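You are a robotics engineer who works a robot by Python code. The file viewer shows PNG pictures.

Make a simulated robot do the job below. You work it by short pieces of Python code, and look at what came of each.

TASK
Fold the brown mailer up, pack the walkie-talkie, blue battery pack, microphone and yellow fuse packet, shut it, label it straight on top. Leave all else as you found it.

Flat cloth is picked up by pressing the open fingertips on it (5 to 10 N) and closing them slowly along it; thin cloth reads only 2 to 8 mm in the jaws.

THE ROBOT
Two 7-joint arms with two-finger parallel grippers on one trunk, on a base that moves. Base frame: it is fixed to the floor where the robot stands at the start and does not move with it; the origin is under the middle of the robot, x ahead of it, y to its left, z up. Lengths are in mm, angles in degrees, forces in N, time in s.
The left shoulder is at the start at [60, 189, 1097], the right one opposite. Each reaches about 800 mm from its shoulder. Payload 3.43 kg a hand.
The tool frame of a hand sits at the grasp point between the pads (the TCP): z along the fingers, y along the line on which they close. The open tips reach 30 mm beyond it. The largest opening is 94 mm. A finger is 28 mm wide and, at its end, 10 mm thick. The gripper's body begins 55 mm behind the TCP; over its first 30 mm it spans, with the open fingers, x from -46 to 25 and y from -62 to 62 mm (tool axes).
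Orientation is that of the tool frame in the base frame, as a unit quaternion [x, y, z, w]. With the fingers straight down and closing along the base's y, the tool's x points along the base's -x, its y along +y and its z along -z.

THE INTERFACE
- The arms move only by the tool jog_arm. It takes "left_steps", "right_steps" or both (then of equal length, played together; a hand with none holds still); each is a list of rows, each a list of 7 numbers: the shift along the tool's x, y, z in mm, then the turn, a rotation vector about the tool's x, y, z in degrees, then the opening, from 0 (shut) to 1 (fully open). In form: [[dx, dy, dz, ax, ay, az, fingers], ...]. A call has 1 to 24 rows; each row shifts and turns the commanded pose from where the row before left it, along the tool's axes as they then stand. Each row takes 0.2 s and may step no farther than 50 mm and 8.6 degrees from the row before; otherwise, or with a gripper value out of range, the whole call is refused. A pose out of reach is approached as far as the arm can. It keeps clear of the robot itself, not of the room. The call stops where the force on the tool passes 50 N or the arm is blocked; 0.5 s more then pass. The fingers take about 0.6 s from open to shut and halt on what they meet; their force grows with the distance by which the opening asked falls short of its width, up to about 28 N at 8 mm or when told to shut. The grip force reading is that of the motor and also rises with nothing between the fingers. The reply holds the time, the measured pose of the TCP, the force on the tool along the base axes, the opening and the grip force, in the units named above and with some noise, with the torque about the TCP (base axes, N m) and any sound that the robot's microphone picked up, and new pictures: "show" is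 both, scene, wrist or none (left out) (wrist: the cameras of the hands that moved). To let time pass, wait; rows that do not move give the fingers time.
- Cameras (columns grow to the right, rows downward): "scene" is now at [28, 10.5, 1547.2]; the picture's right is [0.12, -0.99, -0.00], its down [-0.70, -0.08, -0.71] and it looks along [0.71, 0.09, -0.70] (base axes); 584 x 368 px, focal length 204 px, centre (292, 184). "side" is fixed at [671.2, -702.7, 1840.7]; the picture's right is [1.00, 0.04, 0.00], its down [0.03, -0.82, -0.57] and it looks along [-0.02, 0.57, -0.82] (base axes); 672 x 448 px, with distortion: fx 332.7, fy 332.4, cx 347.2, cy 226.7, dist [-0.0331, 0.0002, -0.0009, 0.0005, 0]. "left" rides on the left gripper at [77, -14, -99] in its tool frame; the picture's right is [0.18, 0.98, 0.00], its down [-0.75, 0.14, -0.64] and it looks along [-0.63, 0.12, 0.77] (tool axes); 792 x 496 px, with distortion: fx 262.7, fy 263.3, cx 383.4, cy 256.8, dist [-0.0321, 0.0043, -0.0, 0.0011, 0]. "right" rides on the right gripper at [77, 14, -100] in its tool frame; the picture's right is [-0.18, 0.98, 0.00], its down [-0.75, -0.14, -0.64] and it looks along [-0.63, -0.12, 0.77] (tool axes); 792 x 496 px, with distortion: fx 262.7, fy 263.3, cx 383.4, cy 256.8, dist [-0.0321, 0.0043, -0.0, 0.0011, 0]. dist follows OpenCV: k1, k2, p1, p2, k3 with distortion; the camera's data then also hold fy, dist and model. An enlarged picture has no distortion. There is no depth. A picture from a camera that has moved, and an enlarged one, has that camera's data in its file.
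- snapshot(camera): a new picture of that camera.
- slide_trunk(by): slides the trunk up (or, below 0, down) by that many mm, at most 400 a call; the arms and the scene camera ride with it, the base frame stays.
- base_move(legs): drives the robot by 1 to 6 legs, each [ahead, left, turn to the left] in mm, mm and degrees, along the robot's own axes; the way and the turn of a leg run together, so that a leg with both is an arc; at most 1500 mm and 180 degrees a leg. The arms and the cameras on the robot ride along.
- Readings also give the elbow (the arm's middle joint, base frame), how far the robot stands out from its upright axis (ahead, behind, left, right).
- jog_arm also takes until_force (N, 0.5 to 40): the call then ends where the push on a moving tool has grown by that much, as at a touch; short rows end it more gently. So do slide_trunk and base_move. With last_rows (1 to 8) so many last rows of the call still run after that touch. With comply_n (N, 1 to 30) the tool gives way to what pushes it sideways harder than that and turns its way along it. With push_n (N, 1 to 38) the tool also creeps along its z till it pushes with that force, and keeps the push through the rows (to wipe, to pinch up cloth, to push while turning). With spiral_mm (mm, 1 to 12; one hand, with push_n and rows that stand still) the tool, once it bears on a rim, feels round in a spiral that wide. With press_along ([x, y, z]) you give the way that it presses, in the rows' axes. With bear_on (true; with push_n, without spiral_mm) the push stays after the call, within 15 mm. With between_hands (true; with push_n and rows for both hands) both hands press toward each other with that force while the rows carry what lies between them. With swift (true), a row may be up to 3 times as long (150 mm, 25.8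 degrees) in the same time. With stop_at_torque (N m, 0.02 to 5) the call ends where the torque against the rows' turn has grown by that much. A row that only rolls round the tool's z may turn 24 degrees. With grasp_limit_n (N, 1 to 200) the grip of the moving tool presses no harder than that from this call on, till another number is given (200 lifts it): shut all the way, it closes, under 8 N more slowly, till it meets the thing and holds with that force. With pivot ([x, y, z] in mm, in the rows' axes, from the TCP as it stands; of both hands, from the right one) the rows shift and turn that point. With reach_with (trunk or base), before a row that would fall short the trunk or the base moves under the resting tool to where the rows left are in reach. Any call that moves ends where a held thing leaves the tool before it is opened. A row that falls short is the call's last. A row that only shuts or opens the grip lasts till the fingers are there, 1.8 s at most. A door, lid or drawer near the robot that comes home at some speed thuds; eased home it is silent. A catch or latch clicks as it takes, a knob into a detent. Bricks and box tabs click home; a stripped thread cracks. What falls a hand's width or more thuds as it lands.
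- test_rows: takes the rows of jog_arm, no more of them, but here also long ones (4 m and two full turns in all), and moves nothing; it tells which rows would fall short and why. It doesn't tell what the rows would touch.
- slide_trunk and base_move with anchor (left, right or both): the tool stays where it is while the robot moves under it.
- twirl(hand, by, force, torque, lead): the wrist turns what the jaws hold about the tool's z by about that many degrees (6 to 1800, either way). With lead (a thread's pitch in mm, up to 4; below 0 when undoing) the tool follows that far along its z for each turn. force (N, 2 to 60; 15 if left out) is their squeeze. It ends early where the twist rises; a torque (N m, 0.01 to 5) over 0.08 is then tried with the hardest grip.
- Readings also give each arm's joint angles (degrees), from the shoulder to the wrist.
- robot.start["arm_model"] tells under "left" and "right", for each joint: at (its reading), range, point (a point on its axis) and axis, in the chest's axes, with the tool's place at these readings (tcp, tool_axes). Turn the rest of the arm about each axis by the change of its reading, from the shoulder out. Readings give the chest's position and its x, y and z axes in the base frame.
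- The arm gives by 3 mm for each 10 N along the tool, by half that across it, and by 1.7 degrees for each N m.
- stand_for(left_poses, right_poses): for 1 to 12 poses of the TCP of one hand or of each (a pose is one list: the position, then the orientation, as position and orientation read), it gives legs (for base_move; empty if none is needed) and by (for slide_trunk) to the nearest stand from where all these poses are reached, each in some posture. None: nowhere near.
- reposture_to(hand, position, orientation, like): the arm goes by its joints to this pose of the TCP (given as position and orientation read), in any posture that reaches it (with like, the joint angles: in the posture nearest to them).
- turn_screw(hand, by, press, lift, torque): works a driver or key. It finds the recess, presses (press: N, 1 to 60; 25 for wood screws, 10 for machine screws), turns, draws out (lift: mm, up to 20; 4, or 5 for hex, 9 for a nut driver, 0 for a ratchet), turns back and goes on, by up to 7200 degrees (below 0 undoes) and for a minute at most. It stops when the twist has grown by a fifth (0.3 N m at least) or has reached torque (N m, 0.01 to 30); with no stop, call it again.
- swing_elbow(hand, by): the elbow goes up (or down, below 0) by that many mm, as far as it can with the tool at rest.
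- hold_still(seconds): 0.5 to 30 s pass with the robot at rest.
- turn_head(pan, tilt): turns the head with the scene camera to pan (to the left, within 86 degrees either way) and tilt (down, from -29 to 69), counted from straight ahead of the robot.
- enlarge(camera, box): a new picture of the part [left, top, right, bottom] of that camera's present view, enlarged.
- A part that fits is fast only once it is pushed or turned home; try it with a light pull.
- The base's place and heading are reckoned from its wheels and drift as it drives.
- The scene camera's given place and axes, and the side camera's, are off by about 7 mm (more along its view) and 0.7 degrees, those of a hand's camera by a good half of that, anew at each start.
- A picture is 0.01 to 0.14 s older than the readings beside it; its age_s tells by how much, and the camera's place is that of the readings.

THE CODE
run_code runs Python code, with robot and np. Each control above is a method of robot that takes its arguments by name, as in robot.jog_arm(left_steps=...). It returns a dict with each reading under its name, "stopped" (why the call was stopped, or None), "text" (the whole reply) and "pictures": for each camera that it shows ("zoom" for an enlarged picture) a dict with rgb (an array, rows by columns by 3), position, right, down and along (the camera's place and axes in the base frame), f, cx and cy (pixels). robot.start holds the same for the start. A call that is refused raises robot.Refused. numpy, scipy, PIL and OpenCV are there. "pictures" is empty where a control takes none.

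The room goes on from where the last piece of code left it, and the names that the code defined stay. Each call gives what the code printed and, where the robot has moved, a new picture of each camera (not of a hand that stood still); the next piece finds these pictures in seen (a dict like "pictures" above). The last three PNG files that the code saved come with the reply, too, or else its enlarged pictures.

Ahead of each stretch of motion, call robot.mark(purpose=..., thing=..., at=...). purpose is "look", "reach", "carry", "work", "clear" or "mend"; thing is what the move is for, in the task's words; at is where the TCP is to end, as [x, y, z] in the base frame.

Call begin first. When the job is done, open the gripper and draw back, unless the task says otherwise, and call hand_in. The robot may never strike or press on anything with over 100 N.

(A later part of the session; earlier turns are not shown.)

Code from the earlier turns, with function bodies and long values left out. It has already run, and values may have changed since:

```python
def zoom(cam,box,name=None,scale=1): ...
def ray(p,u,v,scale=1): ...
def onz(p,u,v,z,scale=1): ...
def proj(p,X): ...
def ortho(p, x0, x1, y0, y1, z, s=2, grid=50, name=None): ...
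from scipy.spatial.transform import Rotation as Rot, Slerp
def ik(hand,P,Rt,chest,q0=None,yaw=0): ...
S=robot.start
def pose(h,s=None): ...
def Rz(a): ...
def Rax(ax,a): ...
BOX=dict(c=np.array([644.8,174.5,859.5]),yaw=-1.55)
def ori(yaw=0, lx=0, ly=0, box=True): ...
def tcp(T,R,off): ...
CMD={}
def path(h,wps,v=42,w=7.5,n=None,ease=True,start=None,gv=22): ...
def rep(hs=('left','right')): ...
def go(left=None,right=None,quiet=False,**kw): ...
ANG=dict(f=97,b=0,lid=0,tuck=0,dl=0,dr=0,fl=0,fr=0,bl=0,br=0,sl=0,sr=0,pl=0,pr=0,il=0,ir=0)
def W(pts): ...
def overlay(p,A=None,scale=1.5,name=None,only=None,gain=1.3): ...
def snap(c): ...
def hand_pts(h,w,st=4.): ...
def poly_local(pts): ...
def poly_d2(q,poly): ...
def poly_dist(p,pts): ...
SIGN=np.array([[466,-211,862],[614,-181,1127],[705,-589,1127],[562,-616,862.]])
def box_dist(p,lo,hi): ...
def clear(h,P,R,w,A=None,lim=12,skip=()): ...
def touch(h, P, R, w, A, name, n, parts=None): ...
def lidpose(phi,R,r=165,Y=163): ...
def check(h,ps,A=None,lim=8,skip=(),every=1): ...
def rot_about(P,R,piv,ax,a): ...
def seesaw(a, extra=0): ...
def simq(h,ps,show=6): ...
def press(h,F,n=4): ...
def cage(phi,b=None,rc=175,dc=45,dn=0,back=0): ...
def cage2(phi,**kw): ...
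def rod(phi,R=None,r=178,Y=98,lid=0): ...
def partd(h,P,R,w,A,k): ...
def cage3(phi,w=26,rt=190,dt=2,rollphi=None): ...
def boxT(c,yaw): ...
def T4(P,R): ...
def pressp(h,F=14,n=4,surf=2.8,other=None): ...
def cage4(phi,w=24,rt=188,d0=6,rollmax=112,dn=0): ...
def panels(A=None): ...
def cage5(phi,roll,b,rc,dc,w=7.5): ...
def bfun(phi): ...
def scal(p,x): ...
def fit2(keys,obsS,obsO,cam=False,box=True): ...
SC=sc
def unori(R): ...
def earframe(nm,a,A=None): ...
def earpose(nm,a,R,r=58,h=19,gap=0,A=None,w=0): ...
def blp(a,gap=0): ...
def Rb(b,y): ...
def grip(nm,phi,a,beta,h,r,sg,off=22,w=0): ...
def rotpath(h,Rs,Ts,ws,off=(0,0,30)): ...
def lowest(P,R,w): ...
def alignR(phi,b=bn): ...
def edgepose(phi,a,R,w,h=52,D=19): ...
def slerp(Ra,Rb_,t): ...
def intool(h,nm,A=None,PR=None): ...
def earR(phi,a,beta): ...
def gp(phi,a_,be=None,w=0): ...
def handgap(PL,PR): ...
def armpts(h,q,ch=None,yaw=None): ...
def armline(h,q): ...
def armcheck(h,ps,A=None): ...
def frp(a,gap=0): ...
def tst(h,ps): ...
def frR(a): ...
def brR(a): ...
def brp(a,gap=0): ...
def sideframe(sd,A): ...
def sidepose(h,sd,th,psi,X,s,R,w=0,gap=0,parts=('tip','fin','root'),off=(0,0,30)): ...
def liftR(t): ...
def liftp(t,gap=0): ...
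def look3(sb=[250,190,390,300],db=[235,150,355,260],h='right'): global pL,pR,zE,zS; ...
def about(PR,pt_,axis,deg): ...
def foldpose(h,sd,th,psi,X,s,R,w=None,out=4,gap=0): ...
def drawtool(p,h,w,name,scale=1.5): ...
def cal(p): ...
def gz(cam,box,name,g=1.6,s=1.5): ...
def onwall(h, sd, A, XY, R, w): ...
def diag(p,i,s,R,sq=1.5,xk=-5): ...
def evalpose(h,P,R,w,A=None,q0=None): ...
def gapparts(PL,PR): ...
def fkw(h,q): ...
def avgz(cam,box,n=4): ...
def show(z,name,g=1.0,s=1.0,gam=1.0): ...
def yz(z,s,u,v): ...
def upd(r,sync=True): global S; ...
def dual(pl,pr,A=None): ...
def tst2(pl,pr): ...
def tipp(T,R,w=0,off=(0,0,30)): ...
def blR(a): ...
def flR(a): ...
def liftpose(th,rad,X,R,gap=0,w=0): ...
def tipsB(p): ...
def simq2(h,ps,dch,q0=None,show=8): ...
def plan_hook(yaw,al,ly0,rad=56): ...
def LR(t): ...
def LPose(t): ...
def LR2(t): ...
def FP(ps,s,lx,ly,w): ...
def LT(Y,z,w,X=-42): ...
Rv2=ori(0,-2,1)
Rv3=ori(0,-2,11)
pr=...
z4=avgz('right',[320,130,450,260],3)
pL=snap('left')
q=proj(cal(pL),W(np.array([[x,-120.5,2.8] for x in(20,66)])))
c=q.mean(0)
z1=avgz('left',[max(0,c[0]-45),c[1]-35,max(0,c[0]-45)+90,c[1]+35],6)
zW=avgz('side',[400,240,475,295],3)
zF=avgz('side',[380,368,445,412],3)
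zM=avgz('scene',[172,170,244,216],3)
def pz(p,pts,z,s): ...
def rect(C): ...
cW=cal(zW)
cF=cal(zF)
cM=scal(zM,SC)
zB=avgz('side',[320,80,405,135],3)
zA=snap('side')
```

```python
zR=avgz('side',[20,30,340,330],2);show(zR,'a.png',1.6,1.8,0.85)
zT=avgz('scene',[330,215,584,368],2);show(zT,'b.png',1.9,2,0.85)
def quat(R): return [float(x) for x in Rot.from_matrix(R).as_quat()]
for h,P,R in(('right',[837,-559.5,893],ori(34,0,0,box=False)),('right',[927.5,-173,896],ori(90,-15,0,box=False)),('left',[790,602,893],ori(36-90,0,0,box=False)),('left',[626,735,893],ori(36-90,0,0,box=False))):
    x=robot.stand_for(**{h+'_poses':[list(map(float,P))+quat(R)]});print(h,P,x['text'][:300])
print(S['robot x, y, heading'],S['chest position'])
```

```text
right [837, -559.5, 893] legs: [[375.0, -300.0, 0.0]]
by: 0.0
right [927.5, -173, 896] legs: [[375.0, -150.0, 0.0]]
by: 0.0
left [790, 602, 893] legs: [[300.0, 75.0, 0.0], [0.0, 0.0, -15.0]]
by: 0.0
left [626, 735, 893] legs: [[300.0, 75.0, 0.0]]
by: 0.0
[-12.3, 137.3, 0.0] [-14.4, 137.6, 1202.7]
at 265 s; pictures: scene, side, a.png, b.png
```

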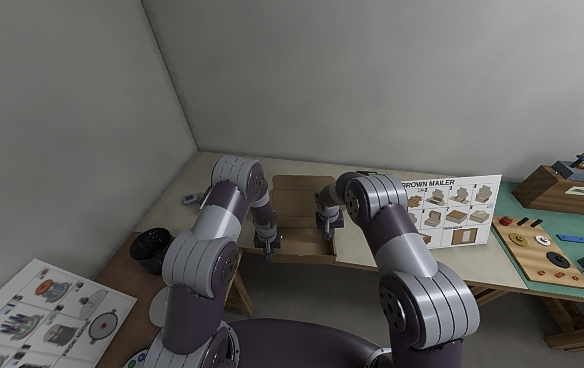

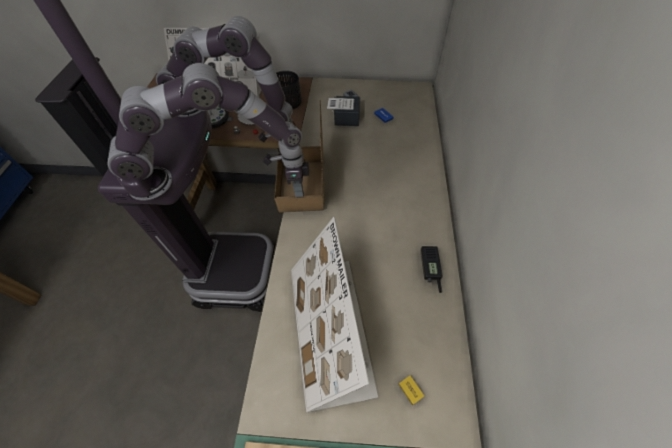

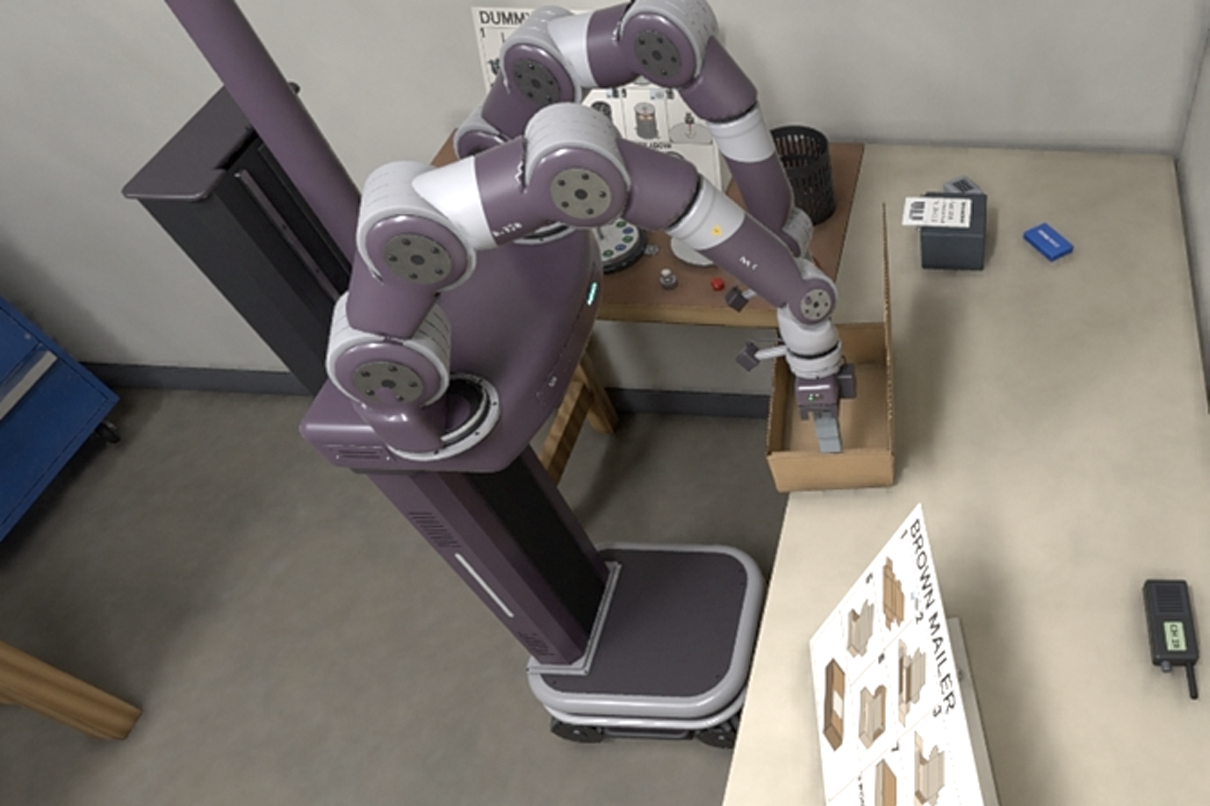

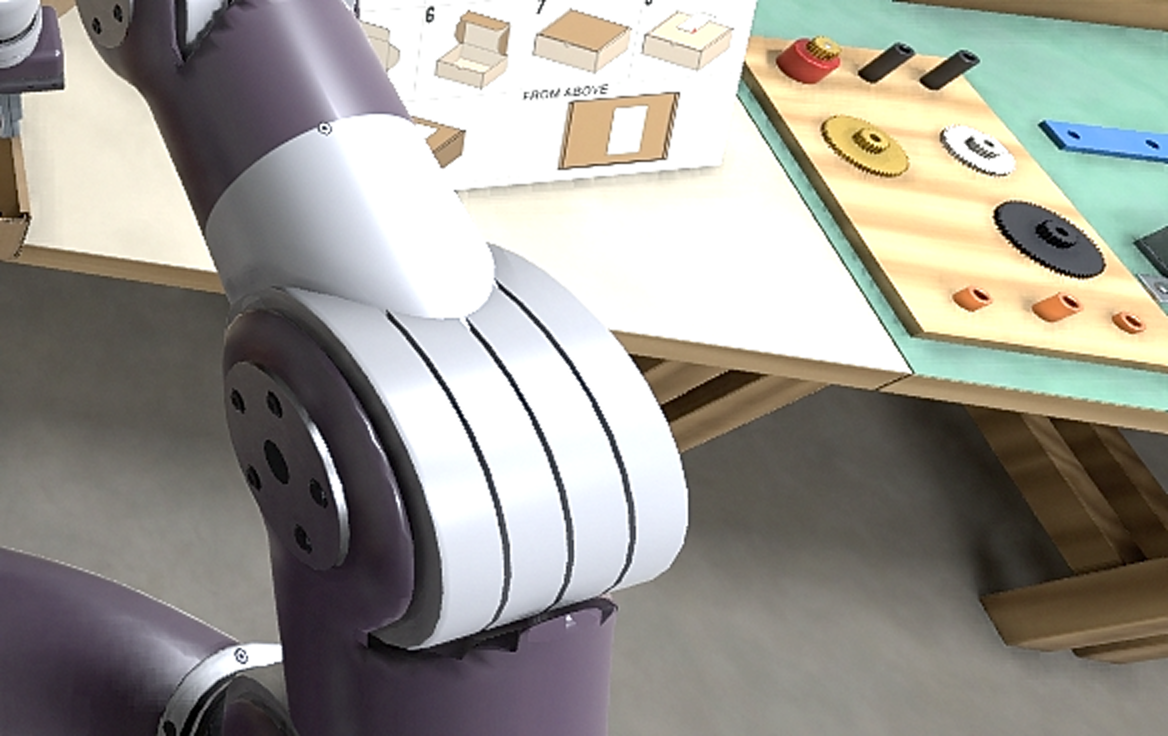

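```python
cR=cal(zR)
def ony(p,u,v,y,s): o,d=ray(p,u,v,s);return o+d*(y-o[1])/d[1]
for nm,u,v,ys in(('chest bottom front right',492,470,(-135,-110)),('chest bottom rear',360,472,(-135,-110)),('chest top rear',302,430,(-135,-110)),('column front right low',588,650,(30,60)),('column front right top',470,474,(30,60)),('base front',765,600,(250,350)),('chest front',601,270,(137,200))):
    print(nm,[ony(cR,u,v,y,1.8).round() for y in ys])
def reach(h,P,R,base,z,q0,obst=True):
    ch=np.array([base[0],base[1],z]);q,e=ik(h,P,R,ch,q0,yaw=base[2]);A_=armpts(h,q,ch,base[2])
    L=np.vstack([A_[i]+(A_[i+1]-A_[i])*np.linspace(0,1,10)[:,None] for i in(1,2,3,4,5)]+[A_[6]+(P-100*R[:,2]-A_[6])*np.linspace(0,1,6)[:,None]])
    return q.round(),round(e,1),round(poly_dist(L,SIGN).min()-50)
def O(yaw,lx,ly): return ori(yaw,lx,ly,box=False)
def Oc(close,tilt,camside=0):
    # closing axis at 'close' deg (base), wrist tilted by 'tilt' toward the camera side
    return Rz(close-90)@O(0,-tilt,0)
for base in((350,-150,0),(370,-200,0),(380,-250,0)):
  for z in(1280,1340,1400):
    Rf_=Oc(34.3,0);Rw=Oc(1.5,0);Rw=Rax([0,1,0],-14)@Rw
    print(base,z,'R',*reach('right',tcp([837,-559.5,863],Rf_,(0,0,30)),Rf_,base,z,[-10,50,30,60,0,30,50]),' L',*reach('left',tcp([927.5,-173,866],Rw,(0,0,30)),Rw,base,z,[-20,60,20,40,0,30,-80]))
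```

```text
chest bottom front right [array([ 137., -135., 1099.]), array([ 113., -110., 1067.])]
chest bottom rear [array([ -18., -135., 1088.]), array([ -49., -110., 1056.])]
chest top rear [array([ -40., -135., 1159.]), array([ -71., -110., 1129.])]
column front right low [array([-83.,  30., 313.]), array([-113.,   60.,  251.])]
column front right top [array([-54.,  30., 875.]), array([-84.,  60., 836.])]
base front [array([204., 250., 148.]), array([155., 350., -29.])]
chest front [array([ 203.,  137., 1157.]), array([ 168.,  200., 1106.])]
(350, -150, 0) 1280 R [27. 65. 28. 52. -0. 34. 28.] 0.0 54  L [-25.  71.  28.  39. -12.  29. -54.] 0.0 132
(350, -150, 0) 1340 R [27. 79. 24. 44. -0. 33. 28.] 0.0 55  L [-25.  86.  21.  31. -12.  30. -54.] 0.0 130
(350, -150, 0) 1400 R [27. 96. 14. 34. -0. 36. 28.] 0.0 52  L [-25. 116.  -5.  20. -10.  37. -57.] 0.0 109
(370, -200, 0) 1280 R [23. 57. 35. 61. -0. 26. 33.] 0.0 62  L [-20.  61.  38.  48. -13.  21. -57.] 0.0 150
(370, -200, 0) 1340 R [23. 70. 32. 53. -0. 25. 33.] 0.0 64  L [-20.  74.  34.  39. -14.  21. -56.] 0.0 152
(370, -200, 0) 1400 R [23. 84. 26. 44. -0. 26. 33.] 0.0 63  L [-20.  92.  24.  29. -13.  22. -57.] 0.0 146
(380, -250, 0) 1280 R [17. 53. 39. 67. -0. 22. 39.] 0.0 66  L [-15.  56.  42.  53. -13.  16. -62.] 0.0 160
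(380, -250, 0) 1340 R [17. 65. 37. 58. -0. 20. 39.] 0.0 67  L [-15.  68.  40.  43. -13.  15. -61.] 0.0 163
(380, -250, 0) 1400 R [17. 79. 32. 49. -0. 20. 39.] 0.0 67  L [-15.  84.  33.  34. -13.  16. -62.] 0.0 161
at 265 s; pictures: none, as the robot has not moved
```

```python
Rf_=Oc(34.3,0);Rw=Oc(1.5,10)
Pf_=tcp([837,-559.5,863],Rf_,(0,0,30));Pw=tcp([927.5,-173,866],Rw,(0,0,30))
for base in((370,-200,0),(390,-230,0)):
  for z in(1290,1330,1370):
    print(base,z,'R',*reach('right',Pf_,Rf_,base,z,[-10,50,30,60,0,30,50]),' L',*reach('left',Pw,Rw,base,z,[-20,60,20,40,0,30,-80]))
    for t in(25,):
        Rh=Rax([0,1,0],-t)@Rf_;Rh2=Rax([0,1,0],-t)@Rw
        print('     hover R',*reach('right',tcp([815,-540,1180],Rh,(0,0,30)),Rh,base,z,[-10,20,30,90,0,30,50]),' L',*reach('left',tcp([860,-130,1180],Rh2,(0,0,30)),Rh2,base,z,[-20,20,20,80,0,30,-80]))
for base in((290,135,0),(330,135,0)):
  for z in(1290,1330):
    Rb_=Oc(36,0);Rm=Oc(126,0)
    print(base,z,'bat',*reach('left',tcp([790,602,863],Rb_,(0,0,30)),Rb_,base,z,[30,60,20,40,0,30,-80])[:2],'mic',*reach('left',tcp([626,735,865],Rm,(0,0,30)),Rm,base,z,[50,60,20,40,0,30,0])[:2])
    for h,T,R in(('left',[647,258,868],O(-90,0,0)),('left',[604,143,868],O(0,0,0)),('left',[580,279,868],O(0,0,0)),('right',[585,208,868],O(0,0,0))):
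        print('      ',h,T,*reach(h,tcp(T,R,(0,0,30)),R,base,z,[0,40,20,100,0,10,0])[:2])
```

```text
(370, -200, 0) 1290 R [23. 59. 35. 60. -0. 26. 33.] 0.0 62  L [-14.  75.  24.  40.  15.  40. -86.] 0.0 158
     hover R [28. -6. 42. 98. 27. 26.  6.] 0.0 133  L [-13.   3.  32. 101.  14.  18. -90.] 0.0 216
(370, -200, 0) 1330 R [23. 67. 33. 55. -0. 25. 33.] 0.0 63  L [-14.  85.  19.  34.  15.  41. -86.] 0.0 158
     hover R [28. -7. 54. 92. 31. 22.  1.] 0.0 133  L [-13.   3.  41.  97.  19.  13. -95.] 0.0 216
(370, -200, 0) 1370 R [23. 77. 30. 49. -0. 25. 33.] 0.0 64  L [-14.  98.  10.  27.  14.  43. -85.] 0.0 150
     hover R [28. -9. 67. 83. 35. 20. -4.] 0.0 133  L [ -13.    1.   56.   87.   24.   10. -101.] 0.0 216
(390, -230, 0) 1290 R [20. 54. 39. 66. -0. 21. 36.] 0.0 67  L [-11.  67.  31.  46.  17.  35. -92.] 0.0 174
     hover R [ 24. -12.  44. 104.  26.  23.   9.] 0.0 133  L [  -9.   -4.   37.  104.   21.   18. -100.] 0.0 216
(390, -230, 0) 1330 R [20. 62. 38. 60. -0. 19. 36.] 0.0 68  L [-11.  76.  28.  40.  17.  35. -92.] 0.0 178
     hover R [ 24. -15.  58.  97.  31.  20.   4.] 0.0 133  L [  -9.   -6.   51.   97.   26.   14. -106.] 0.0 216
(390, -230, 0) 1370 R [20. 71. 36. 54. -0. 19. 36.] 0.0 69  L [-11.  87.  23.  34.  17.  36. -91.] 0.0 176
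     hover R [ 24. -17.  71.  89.  36.  17.  -2.] 0.0 133  L [  -9.  -10.   67.   86.   30.   12. -110.] 0.0 216
(290, 135, 0) 1290 bat [ 32.  78.  20.  38.  -0.  44. -86.] 0.0 mic [ 56.  70.  27.  46.  -0.  38. -20.] 0.0
       left [647, 258, 868] [-12.  44.  44.  91. -39.  -0. -39.] 0.0
       left [604, 143, 868] [-35.  53.  29. 101.  -0.  -2.  36.] 0.0
       left [580, 279, 868] [-11.  48.  39. 110.  -0. -16.  11.] 0.0
       right [585, 208, 868] [-48.  56.  25.  94.   0.   5.  48.] 0.0
(290, 135, 0) 1330 bat [ 32.  89.  14.  32.  -0.  45. -86.] 0.0 mic [ 56.  79.  24.  40.  -0.  38. -20.] 0.0
       left [647, 258, 868] [-12.  60.  31.  95.  -0.  -5. -77.] 0.0
       left [604, 143, 868] [-35.  60.  29.  94.  -0.  -4.  36.] 0.0
       left [580, 279, 868] [-11.  56.  39. 103.  -0. -18.  11.] 0.0
       right [585, 208, 868] [-48.  64.  24.  89.   1.   3.  47.] 0.0
(330, 135, 0) 1290 bat [ 35.  68.  28.  48.  -0.  36. -89.] 0.0 mic [ 60.  65.  31.  51.  -0.  33. -24.] 0.0
       left [647, 258, 868] [-14.  49.  35. 106.  -0. -11. -76.] 0.0
       left [604, 143, 868] [-40.  50.  33. 105.  -0.  -8.  40.] 0.0
       left [580, 279, 868] [-13.  46.  44. 113.  -0. -24.  13.] 0.0
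       right [585, 208, 868] [-53.  55.  26.  99.  27.   0.  27.] 0.0
(330, 135, 0) 1330 bat [ 35.  77.  25.  42.  -0.  36. -89.] 0.0 mic [ 60.  73.  29.  46.  -0.  32. -24.] 0.0
       left [647, 258, 868] [-14.  57.  35. 100.  -0. -12. -76.] 0.0
       left [604, 143, 868] [-40.  58.  33.  98.  -0. -10.  40.] 0.0
       left [580, 279, 868] [-13.  55.  44. 106.  -0. -25.  13.] 0.0
       right [585, 208, 868] [-53.  63.  25.  94.  -1.  -2.  54.] 0.0
at 265 s; pictures: none, as the robot has not moved
```

```python
P,R=CMD['right'];Pm=pose('right')[0]
pr=[(P+(Pm-P)*0.45,R,0),(Pm+[0,0,2],R,0)];pr+=path('right',[(Pm+[0,0,25],ori(0,-3,6),0),(Pm+[-15,5,75],O(-5,-8,-4),0)],v=22,w=4,start=pr[-1])
c0=np.array([454.5,163.6,859.8]);y0=5.2;c1=np.array([484.5,190,859.8])
Pl,Rl=pose('left')[0],CMD['left'][1]
def carried(t,lift):
    Rt=Rz(-y0*t);return (c0+(c1-c0)*t+Rt@(Pl-c0)+[0,0,lift],Rt@Rl,0)
pl=[(*CMD['left'],0)]*3+[carried(0,3),carried(0.12,7),carried(0.4,9),carried(0.7,9),carried(0.92,9),carried(1,9)]
dual(pl,pr)
robot.mark(purpose='carry',thing='brown mailer: onto the table, clear of the edge',at=[float(x) for x in pl[-1][0]+[175,0,-9]])
r=go(left=pl,right=pr)
if not r['stopped']:
    r=robot.base_move(legs=[[175,0,0]]);upd(r);rep();print(S['robot x, y, heading'],S['chest position'])
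BOX['c']=np.array([659.5,190,859.8]);BOX['yaw']=0.
zS=zoom('scene',[235,165,365,275]);overlay(scal(zS,SC),name='a.png',scale=2);zE=zoom('side',[290,100,410,225]);overlay(zE,name='b.png')
```

```text
arms, hands, L-lid, R-lid, R-sign [100. 127.  37.  33. 255.] [0 0 8 1 4]
left tcp [439.8 312.3 906.9] tipsB [ -0.6 148.3  17.1] err [-0.6 -2.7 -0.8] [ 0.2  0.1 -0.2] F [-0.2, -0.3, -1.0] T [0.13, 0.08, -0.02] w 13.3 g 19.2 q [-2 46 16 99  0 19  2]
right tcp [ 455.3   54.3 1043.9] tipsB [  -4.5 -108.4  154.5] err [-1.7 -2.4  0.8] [ 0.1 -0.1 -0.2] F [0.5, 0.1, 0.5] T [-0.01, 0.03, 0.0] w 0.0 g 21.9 q [-14  17  32  92   4  31  16]
t 268.1 stopped: None {"left joints allow a turn about the tool's z of": [170.0, -170.0], "right joints allow a turn about the tool's z of": [150.0, -180.0], 'stops so far': '2, the hardest at 67 N'}
left tcp [619.6 310.6 907.2] tipsB [178.3 129.9  17.4] err [0. 0. 0.] [0. 0. 0.] F [0.1, -1.3, -1.3] T [0.12, 0.09, 0.04] w 13.3 g 18.8 q [-2 46 16 99  0 19  2]
right tcp [ 633.8   53.5 1042.3] tipsB [ 173.1 -125.7  152.9] err [0. 0. 0.] [0. 0. 0.] F [-0.5, -0.8, -0.1] T [-0.01, -0.03, 0.02] w 0.0 g 21.9 q [-14  17  32  92   4  31  16]
t 270.3 stopped: None {'stops so far': '2, the hardest at 67 N'}
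[167.2, 139.2, 0.0] [167.9, 137.8, 1201.8]
at 270 s; pictures: scene, right, left, side, a.png, b.png
```

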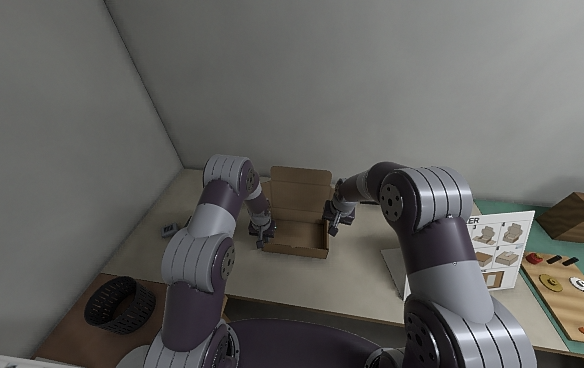

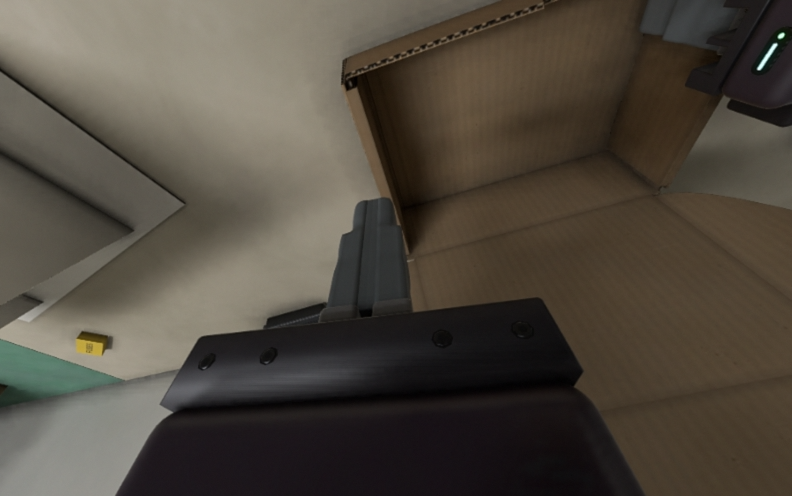

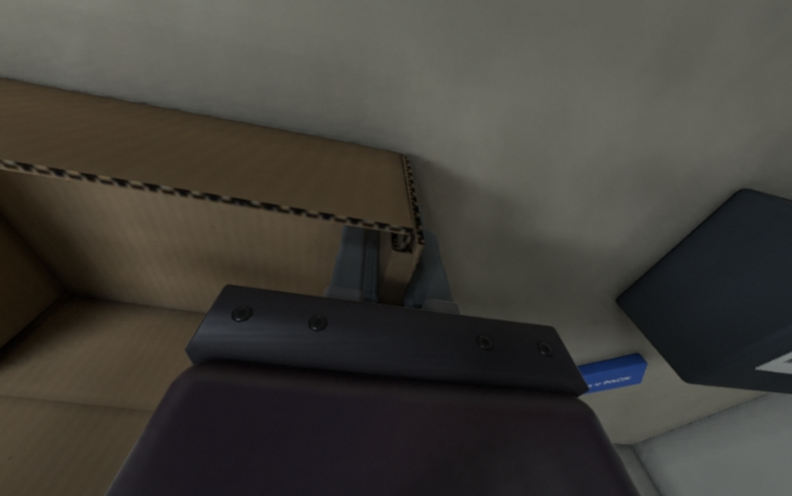

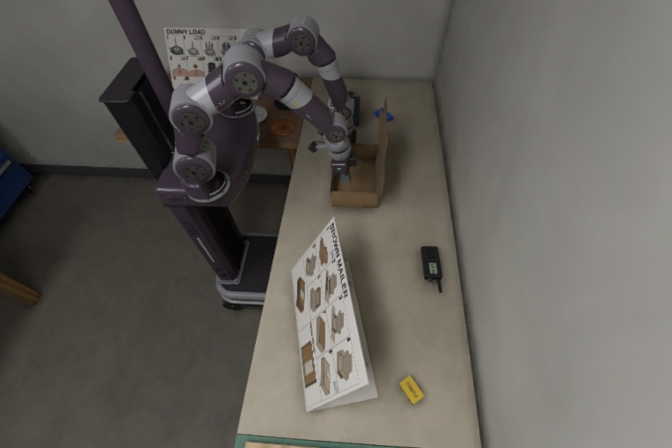

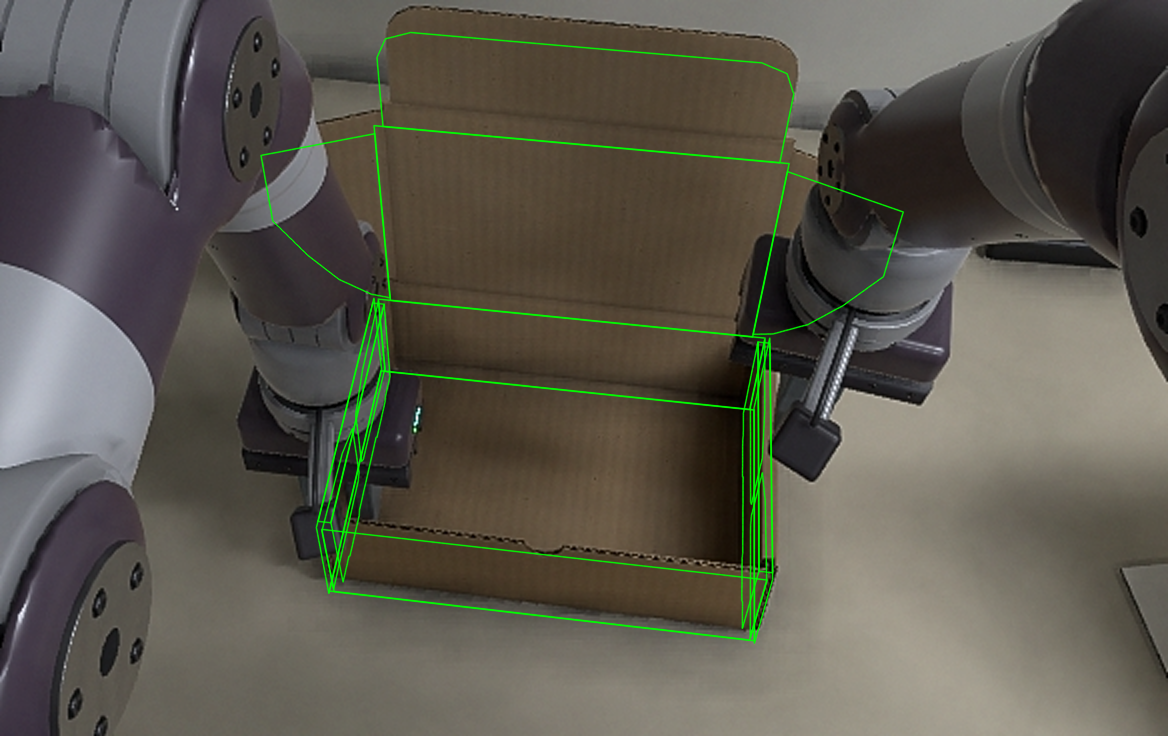

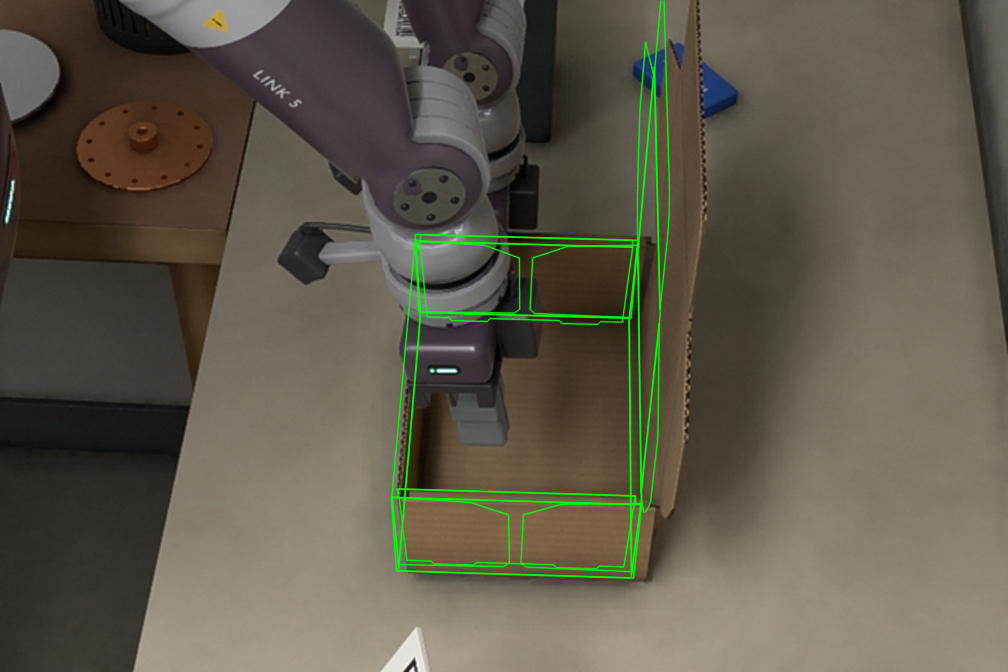

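```python
BOX['c']=np.array([665.5,186,859.8]);BOX['yaw']=0.;ANG.update(b=88.5,lid=-0.5)
P,R=CMD['left']
pl=[(P-[0,0,4],R,0),(P-[0,0,8],R,0),(P-[0,0,9],R,0),(P-[0,0,9],R,30),(P-[0,0,9],R,32),(P-[0,0,7],R,32)]
RhL=Rax([0,1,0],-20)@Rw;RhR=Rax([0,1,0],-20)@Rf_
def TP(T,R,w): return (tcp(T,R,(0,0,30)),R,w)
pl2=path('left',[(P+[0,0,25],R,32),(P+[0,0,80],R,34),TP([632,260,1035],slerp(R,RhL,0.55),60),TP([655,172,1090],RhL,78)],v=40,w=8,start=pl[-1])
pr2=path('right',[TP([612,-25,1085],RhR,64)],n=len(pl2)-3,v=40,w=8)
pr=[(*CMD['right'],0)]*(len(pl)+1)+pr2;pl+=pl2
check('left',pl[6:],lim=15);check('right',pr,lim=15);dual(pl,pr);simq('left',pl,4);simq('right',pr,3);print(len(pl),tst2(pl,pr))
# the ride to stand A
def ride(PL,PR,d,dz,n=12,ql=None,qr=None):
    ch=np.array(S['chest position']);out=[]
    ql,_=ik('left',PL[0],PL[1],ch,S['left_joint angles'] if ql is None else ql);qr,_=ik('right',PR[0],PR[1],ch,S['right_joint angles'] if qr is None else qr)
    for t in np.linspace(0,1,n):
        sh=np.array([d[0]*t,d[1]*t,dz]);row=[]
        for h,p,q in(('left',PL,ql),('right',PR,qr)):
            c=clear(h,p[0]+sh,p[1],p[2],lim=60);L=armline(h,q)+sh;PN=panels()
            row+=[min([v[0] for v in c.values()]+[60]),poly_dist(L,SIGN).min()-50,min(poly_dist((L-BOX['c'])@Rz(BOX['yaw']),PN[k]).min() for k in('lid','tuck','dl','dr'))-50]
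        out.append(row)
    print('ride: L hand, arm-sign, arm-lid; R hand, arm-sign, arm-lid',np.array(out).min(0).round())
ride(pl[-1],pr[-1],(208,-349),100)
```

```text
left 16 rows; near: {'fl': (13.4, 'fin+', 0), 'sl': (10.5, 'fin+', 0), 'pl': (10.5, 'fin+', 0), 'il': (11.0, 'fin-', 0)}
right 20 rows; near: {}
  arms, hands, L-lid, R-lid, R-sign [132.  91.  85. 126. 191.] [21 21  3  1 12]
    0 [-2 47 16 98  0 19  2  0]
    7 [ -2  41  15 101   0  24   2   0]
    14 [ -9  23  11 112  -3  22 -32   0]
    21 [-18  19   9 109   9  22 -80   0]
    max step [1.8 4.9 1.9 2.2 2.6 4.8 8.4] max err 0.0
    0 [-13  17  32  92   4  31  16   0]
    10 [-11  11  32  97   4  27  27   0]
    19 [ -5  -4  33 108  -4  22  64   0]
    max step [0.8 2.  0.3 1.8 1.4 1.1 5. ] max err 0.0
22 every row is in reach
ride: L hand, arm-sign, arm-lid; R hand, arm-sign, arm-lid [ 29. 277. 204.  58. 229. 295.]
at 270 s; pictures: scene, side
```

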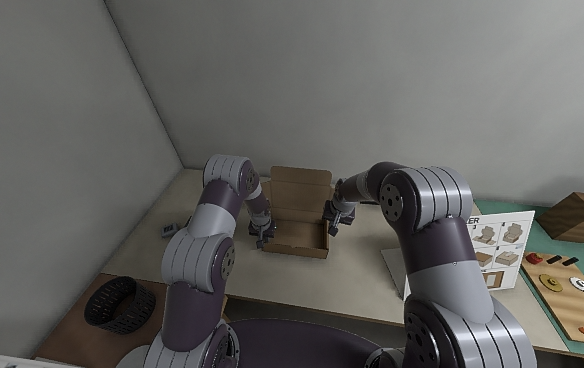

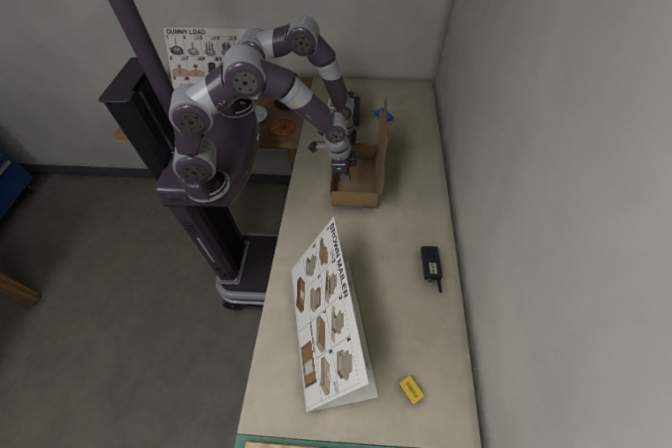

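```python
robot.mark(purpose='clear',thing='brown mailer: set it down and let go',at=[float(x) for x in pl[-1][0]])
r=go(left=pl,right=pr)
zS=zoom('scene',[235,165,365,275]);overlay(scal(zS,SC),name='a.png',scale=2);zE=zoom('side',[290,100,410,225]);overlay(zE,name='b.png')
pL=snap('left');overlay(pL,name='c.png');pR=snap('right')
```

```text
left tcp [ 647.   176.8 1117.1] tipsB [ -8.2 -14.3 229.6] err [ 2.2 -0.4 -0.6] [ 0.1 -0.1  0. ] F [-0.1, -0.3, 1.0] T [0.01, 0.01, 0.0] w 78.2 g 0.1 q [-18  18  10 108   8  22 -79]
right tcp [ 601.2  -24.8 1113.5] tipsB [ -54.1 -210.7  225.5] err [-0.5  0.2  0.3] [ 0.3  0.  -0.1] F [0.5, 0.4, 0.0] T [0.01, 0.0, -0.03] w 64.2 g 0.1 q [ -5  -3  32 108  -4  23  64]
t 275.5 stopped: None {"left joints allow a turn about the tool's z of": [90.0, -250.0], "right joints allow a turn about the tool's z of": [110.0, -230.0], 'stops so far': '2, the hardest at 67 N'}
at 275 s; pictures: scene, right, left, side, a.png, b.png, c.png
```

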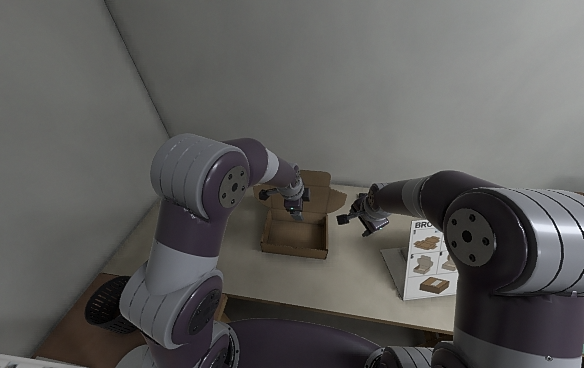

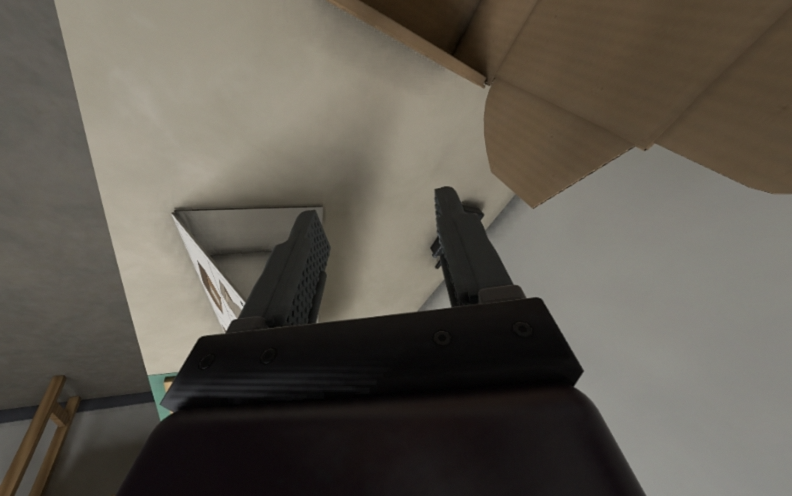

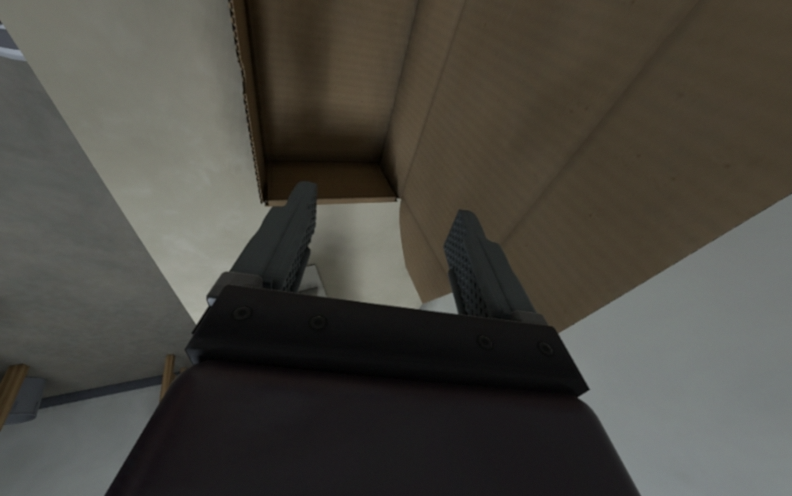

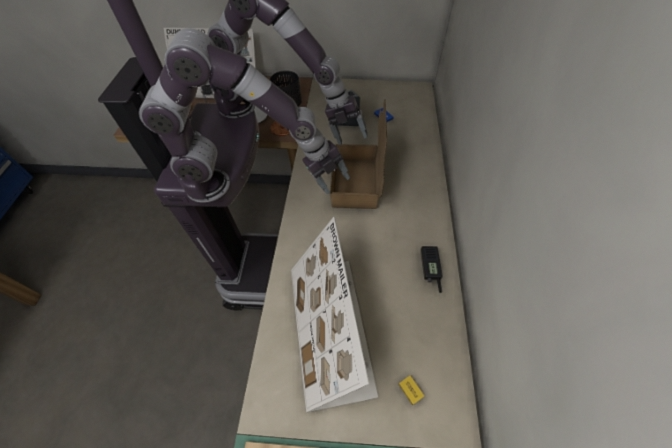

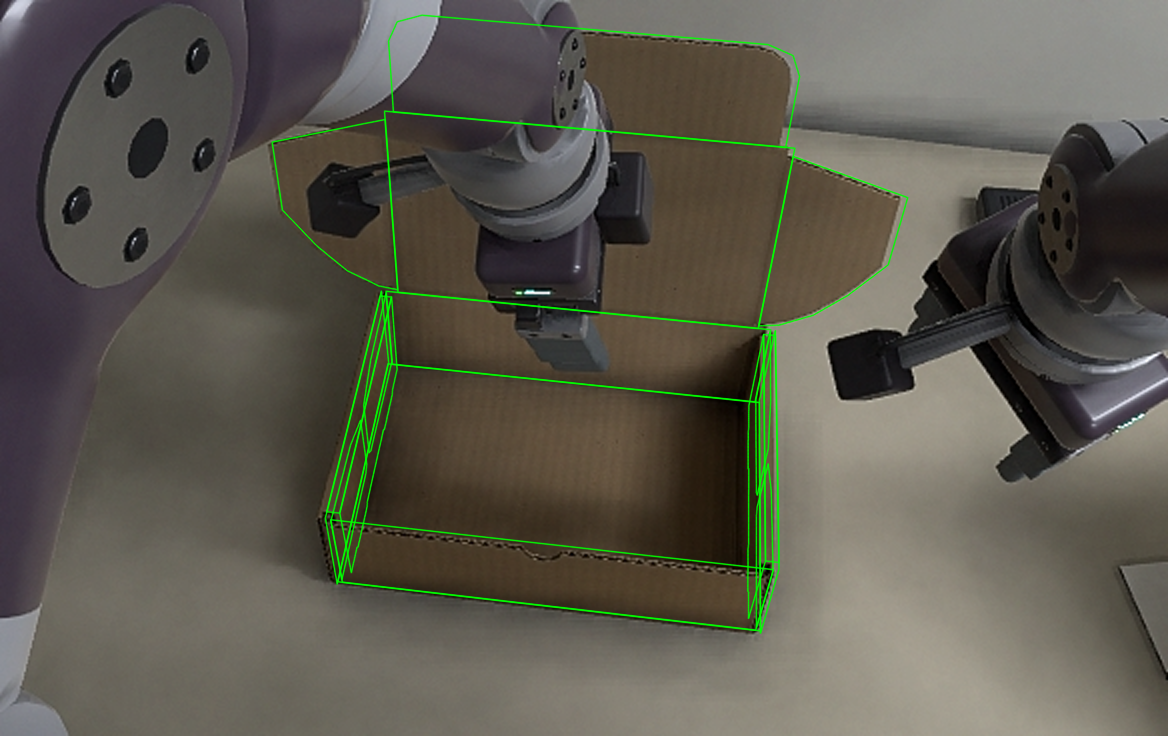

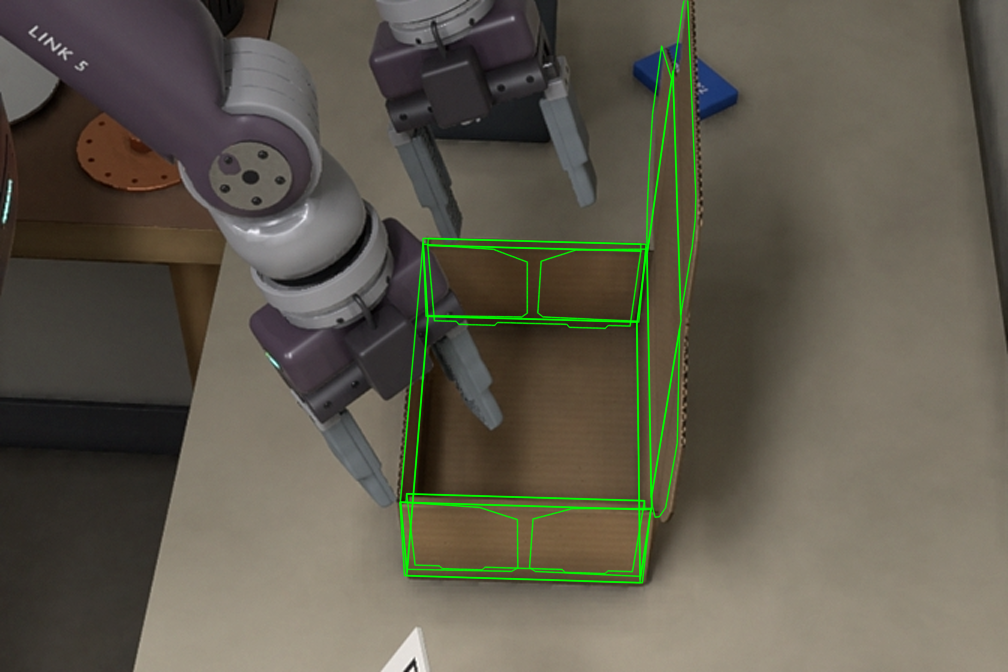

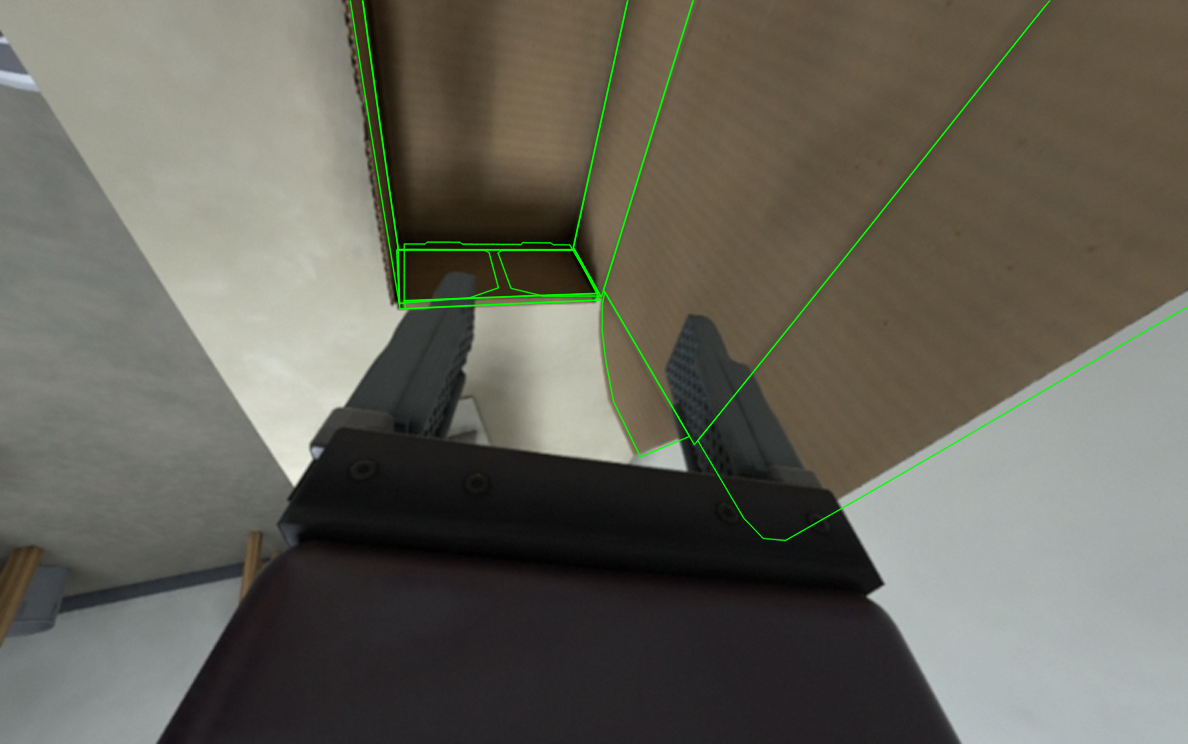

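```python
rep()
print(BOX, ANG)
```

```text
left tcp [ 647.   176.8 1117.1] tipsB [ -8.2 -14.3 229.6] err [ 2.2 -0.4 -0.6] [ 0.1 -0.1  0. ] F [-0.1, -0.3, 1.0] T [0.01, 0.01, 0.0] w 78.2 g 0.1 q [-18  18  10 108   8  22 -79]
right tcp [ 601.2  -24.8 1113.5] tipsB [ -54.1 -210.7  225.5] err [-0.5  0.2  0.3] [ 0.3  0.  -0.1] F [0.5, 0.4, 0.0] T [0.01, 0.0, -0.03] w 64.2 g 0.1 q [ -5  -3  32 108  -4  23  64]
t 275.5 stopped: None {"left joints allow a turn about the tool's z of": [90.0, -250.0], "right joints allow a turn about the tool's z of": [110.0, -230.0], 'stops so far': '2, the hardest at 67 N'}
{'c': array([665.5, 186. , 859.8]), 'yaw': 0.0} {'f': 89, 'b': 88.5, 'lid': -0.5, 'tuck': 0, 'dl': np.float64(2.3484832550773986), 'dr': 0, 'fl': 90, 'fr': 90, 'bl': 90, 'br': 90, 'sl': 90, 'sr': 90, 'pl': 90, 'pr': 90, 'il': 90, 'ir': 90, 'roll': 0}
at 275 s; pictures: none, as the robot has not moved
```

```python
p=snap('side');show(p,'side.png',1.4,2)
p=snap('scene');show(p,'scene.png',1.4,2)
```

```text
at 275 s; pictures: side.png, scene.png
```

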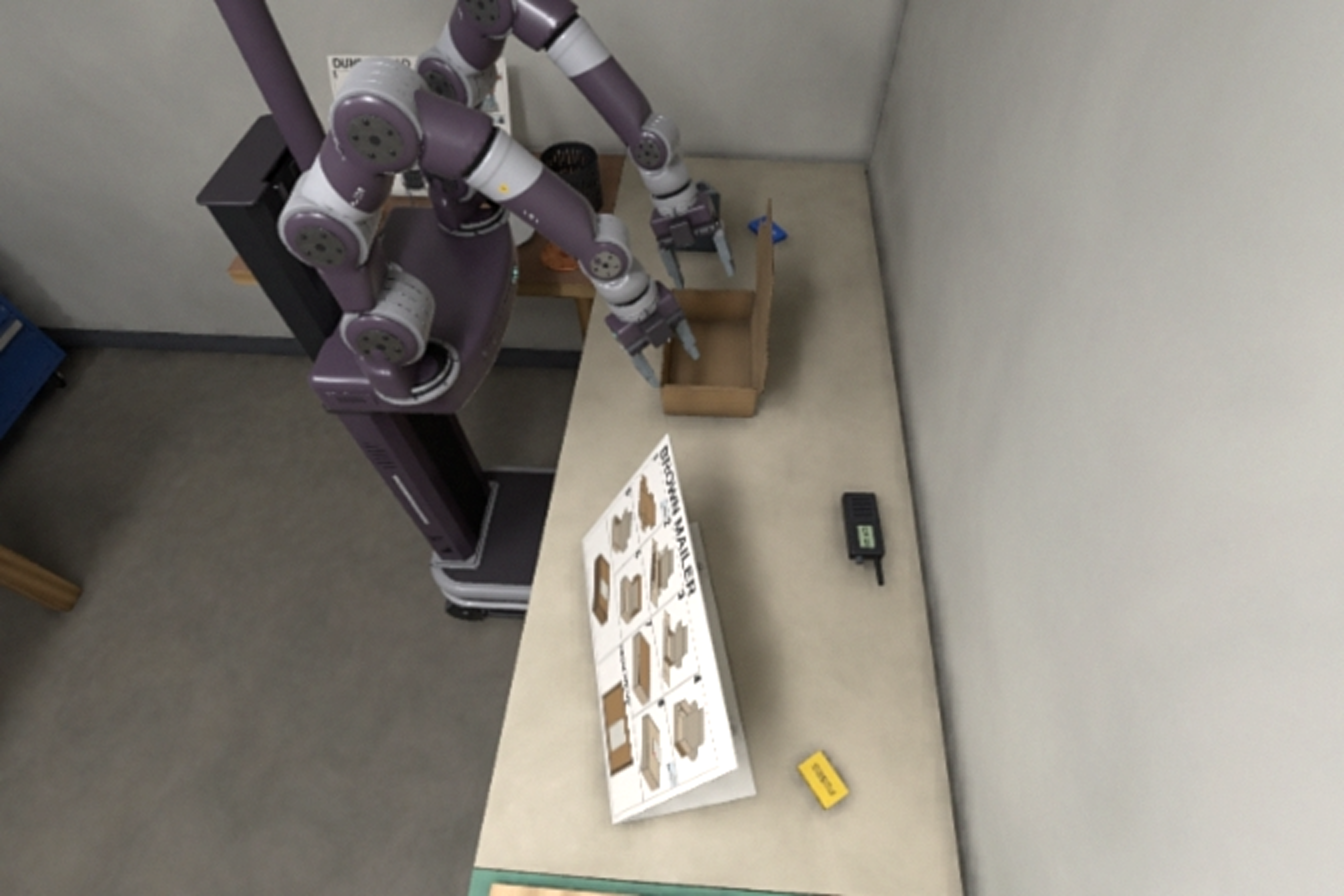

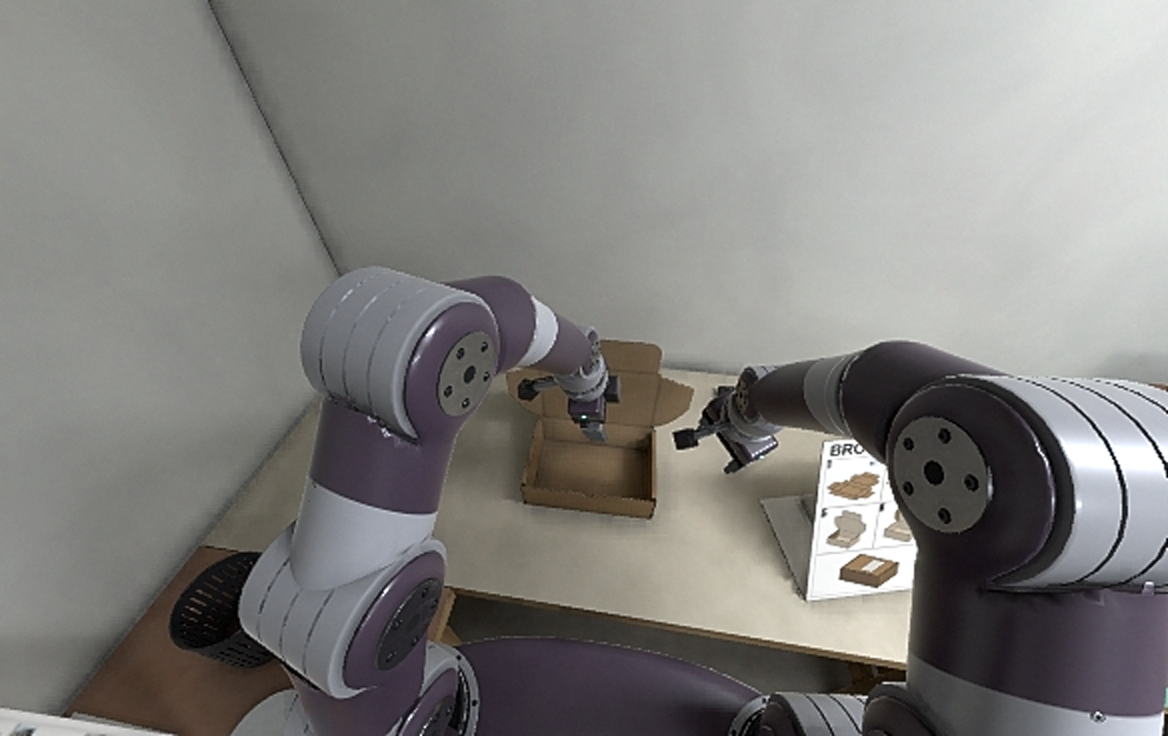

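```python
z=avgz('side',[280,290,380,420],6);im=np.rot90(z['rgb'],1);z2=dict(z);z2['rgb']=np.ascontiguousarray(im);show(z2,'sign.png',1.0,1.6)
ride((*CMD['left'],78),(*CMD['right'],64),(208,-349),100)
print(S['text'])
print(Rw if 'Rw' in globals() else None, 'Rf_' in globals())
```

```text
ride: L hand, arm-sign, arm-lid; R hand, arm-sign, arm-lid [ 29. 277. 204.  58. 229. 295.]
t: 275.5
left_position: [647.0, 176.8, 1117.1]
left_orientation: [0.695, 0.692, 0.062, 0.185]
left_contact_force: [-0.1, -0.3, 1.0]
left_ft_torque: [0.01, 0.01, 0.0]
left_gripper_width: 78.2
left_finger_force: 0.1
left_joint angles: [-17.8, 17.6, 10.2, 108.2, 8.4, 21.9, -79.2]
left_elbow: [372.3, 279.5, 1476.3]
right_position: [601.2, -24.8, 1113.5]
right_orientation: [0.461, 0.87, 0.083, 0.152]
right_contact_force: [0.5, 0.4, 0.0]
right_ft_torque: [0.01, 0.0, -0.03]
right_gripper_width: 64.2
right_finger_force: 0.1
right_joint angles: [-5.3, -3.4, 32.5, 108.4, -4.1, 22.6, 64.3]
right_elbow: [321.5, -45.1, 1482.8]
left joints allow a turn about the tool's z of: [90.0, -250.0]
right joints allow a turn about the tool's z of: [110.0, -230.0]
trunk travel left (down, up): [-774.0, 216.0]
robot x, y, heading: [167.1, 139.3, 0.0]
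stands out: [537.0, 246.0, 271.0, 260.0]
chest position: [166.9, 136.5, 1201.7]
chest axes: [[1.0, -0.0055, -0.0013], [0.0055, 1.0, 0.0002], [0.0013, -0.0002, 1.0]]
head pan, tilt: [6.9, 44.5]
stops so far: 2, the hardest at 67 N
[[-0.   1.   0. ]
 [ 1.   0.  -0.2]
 [-0.2  0.  -1. ]] True
at 275 s; pictures: sign.png
```

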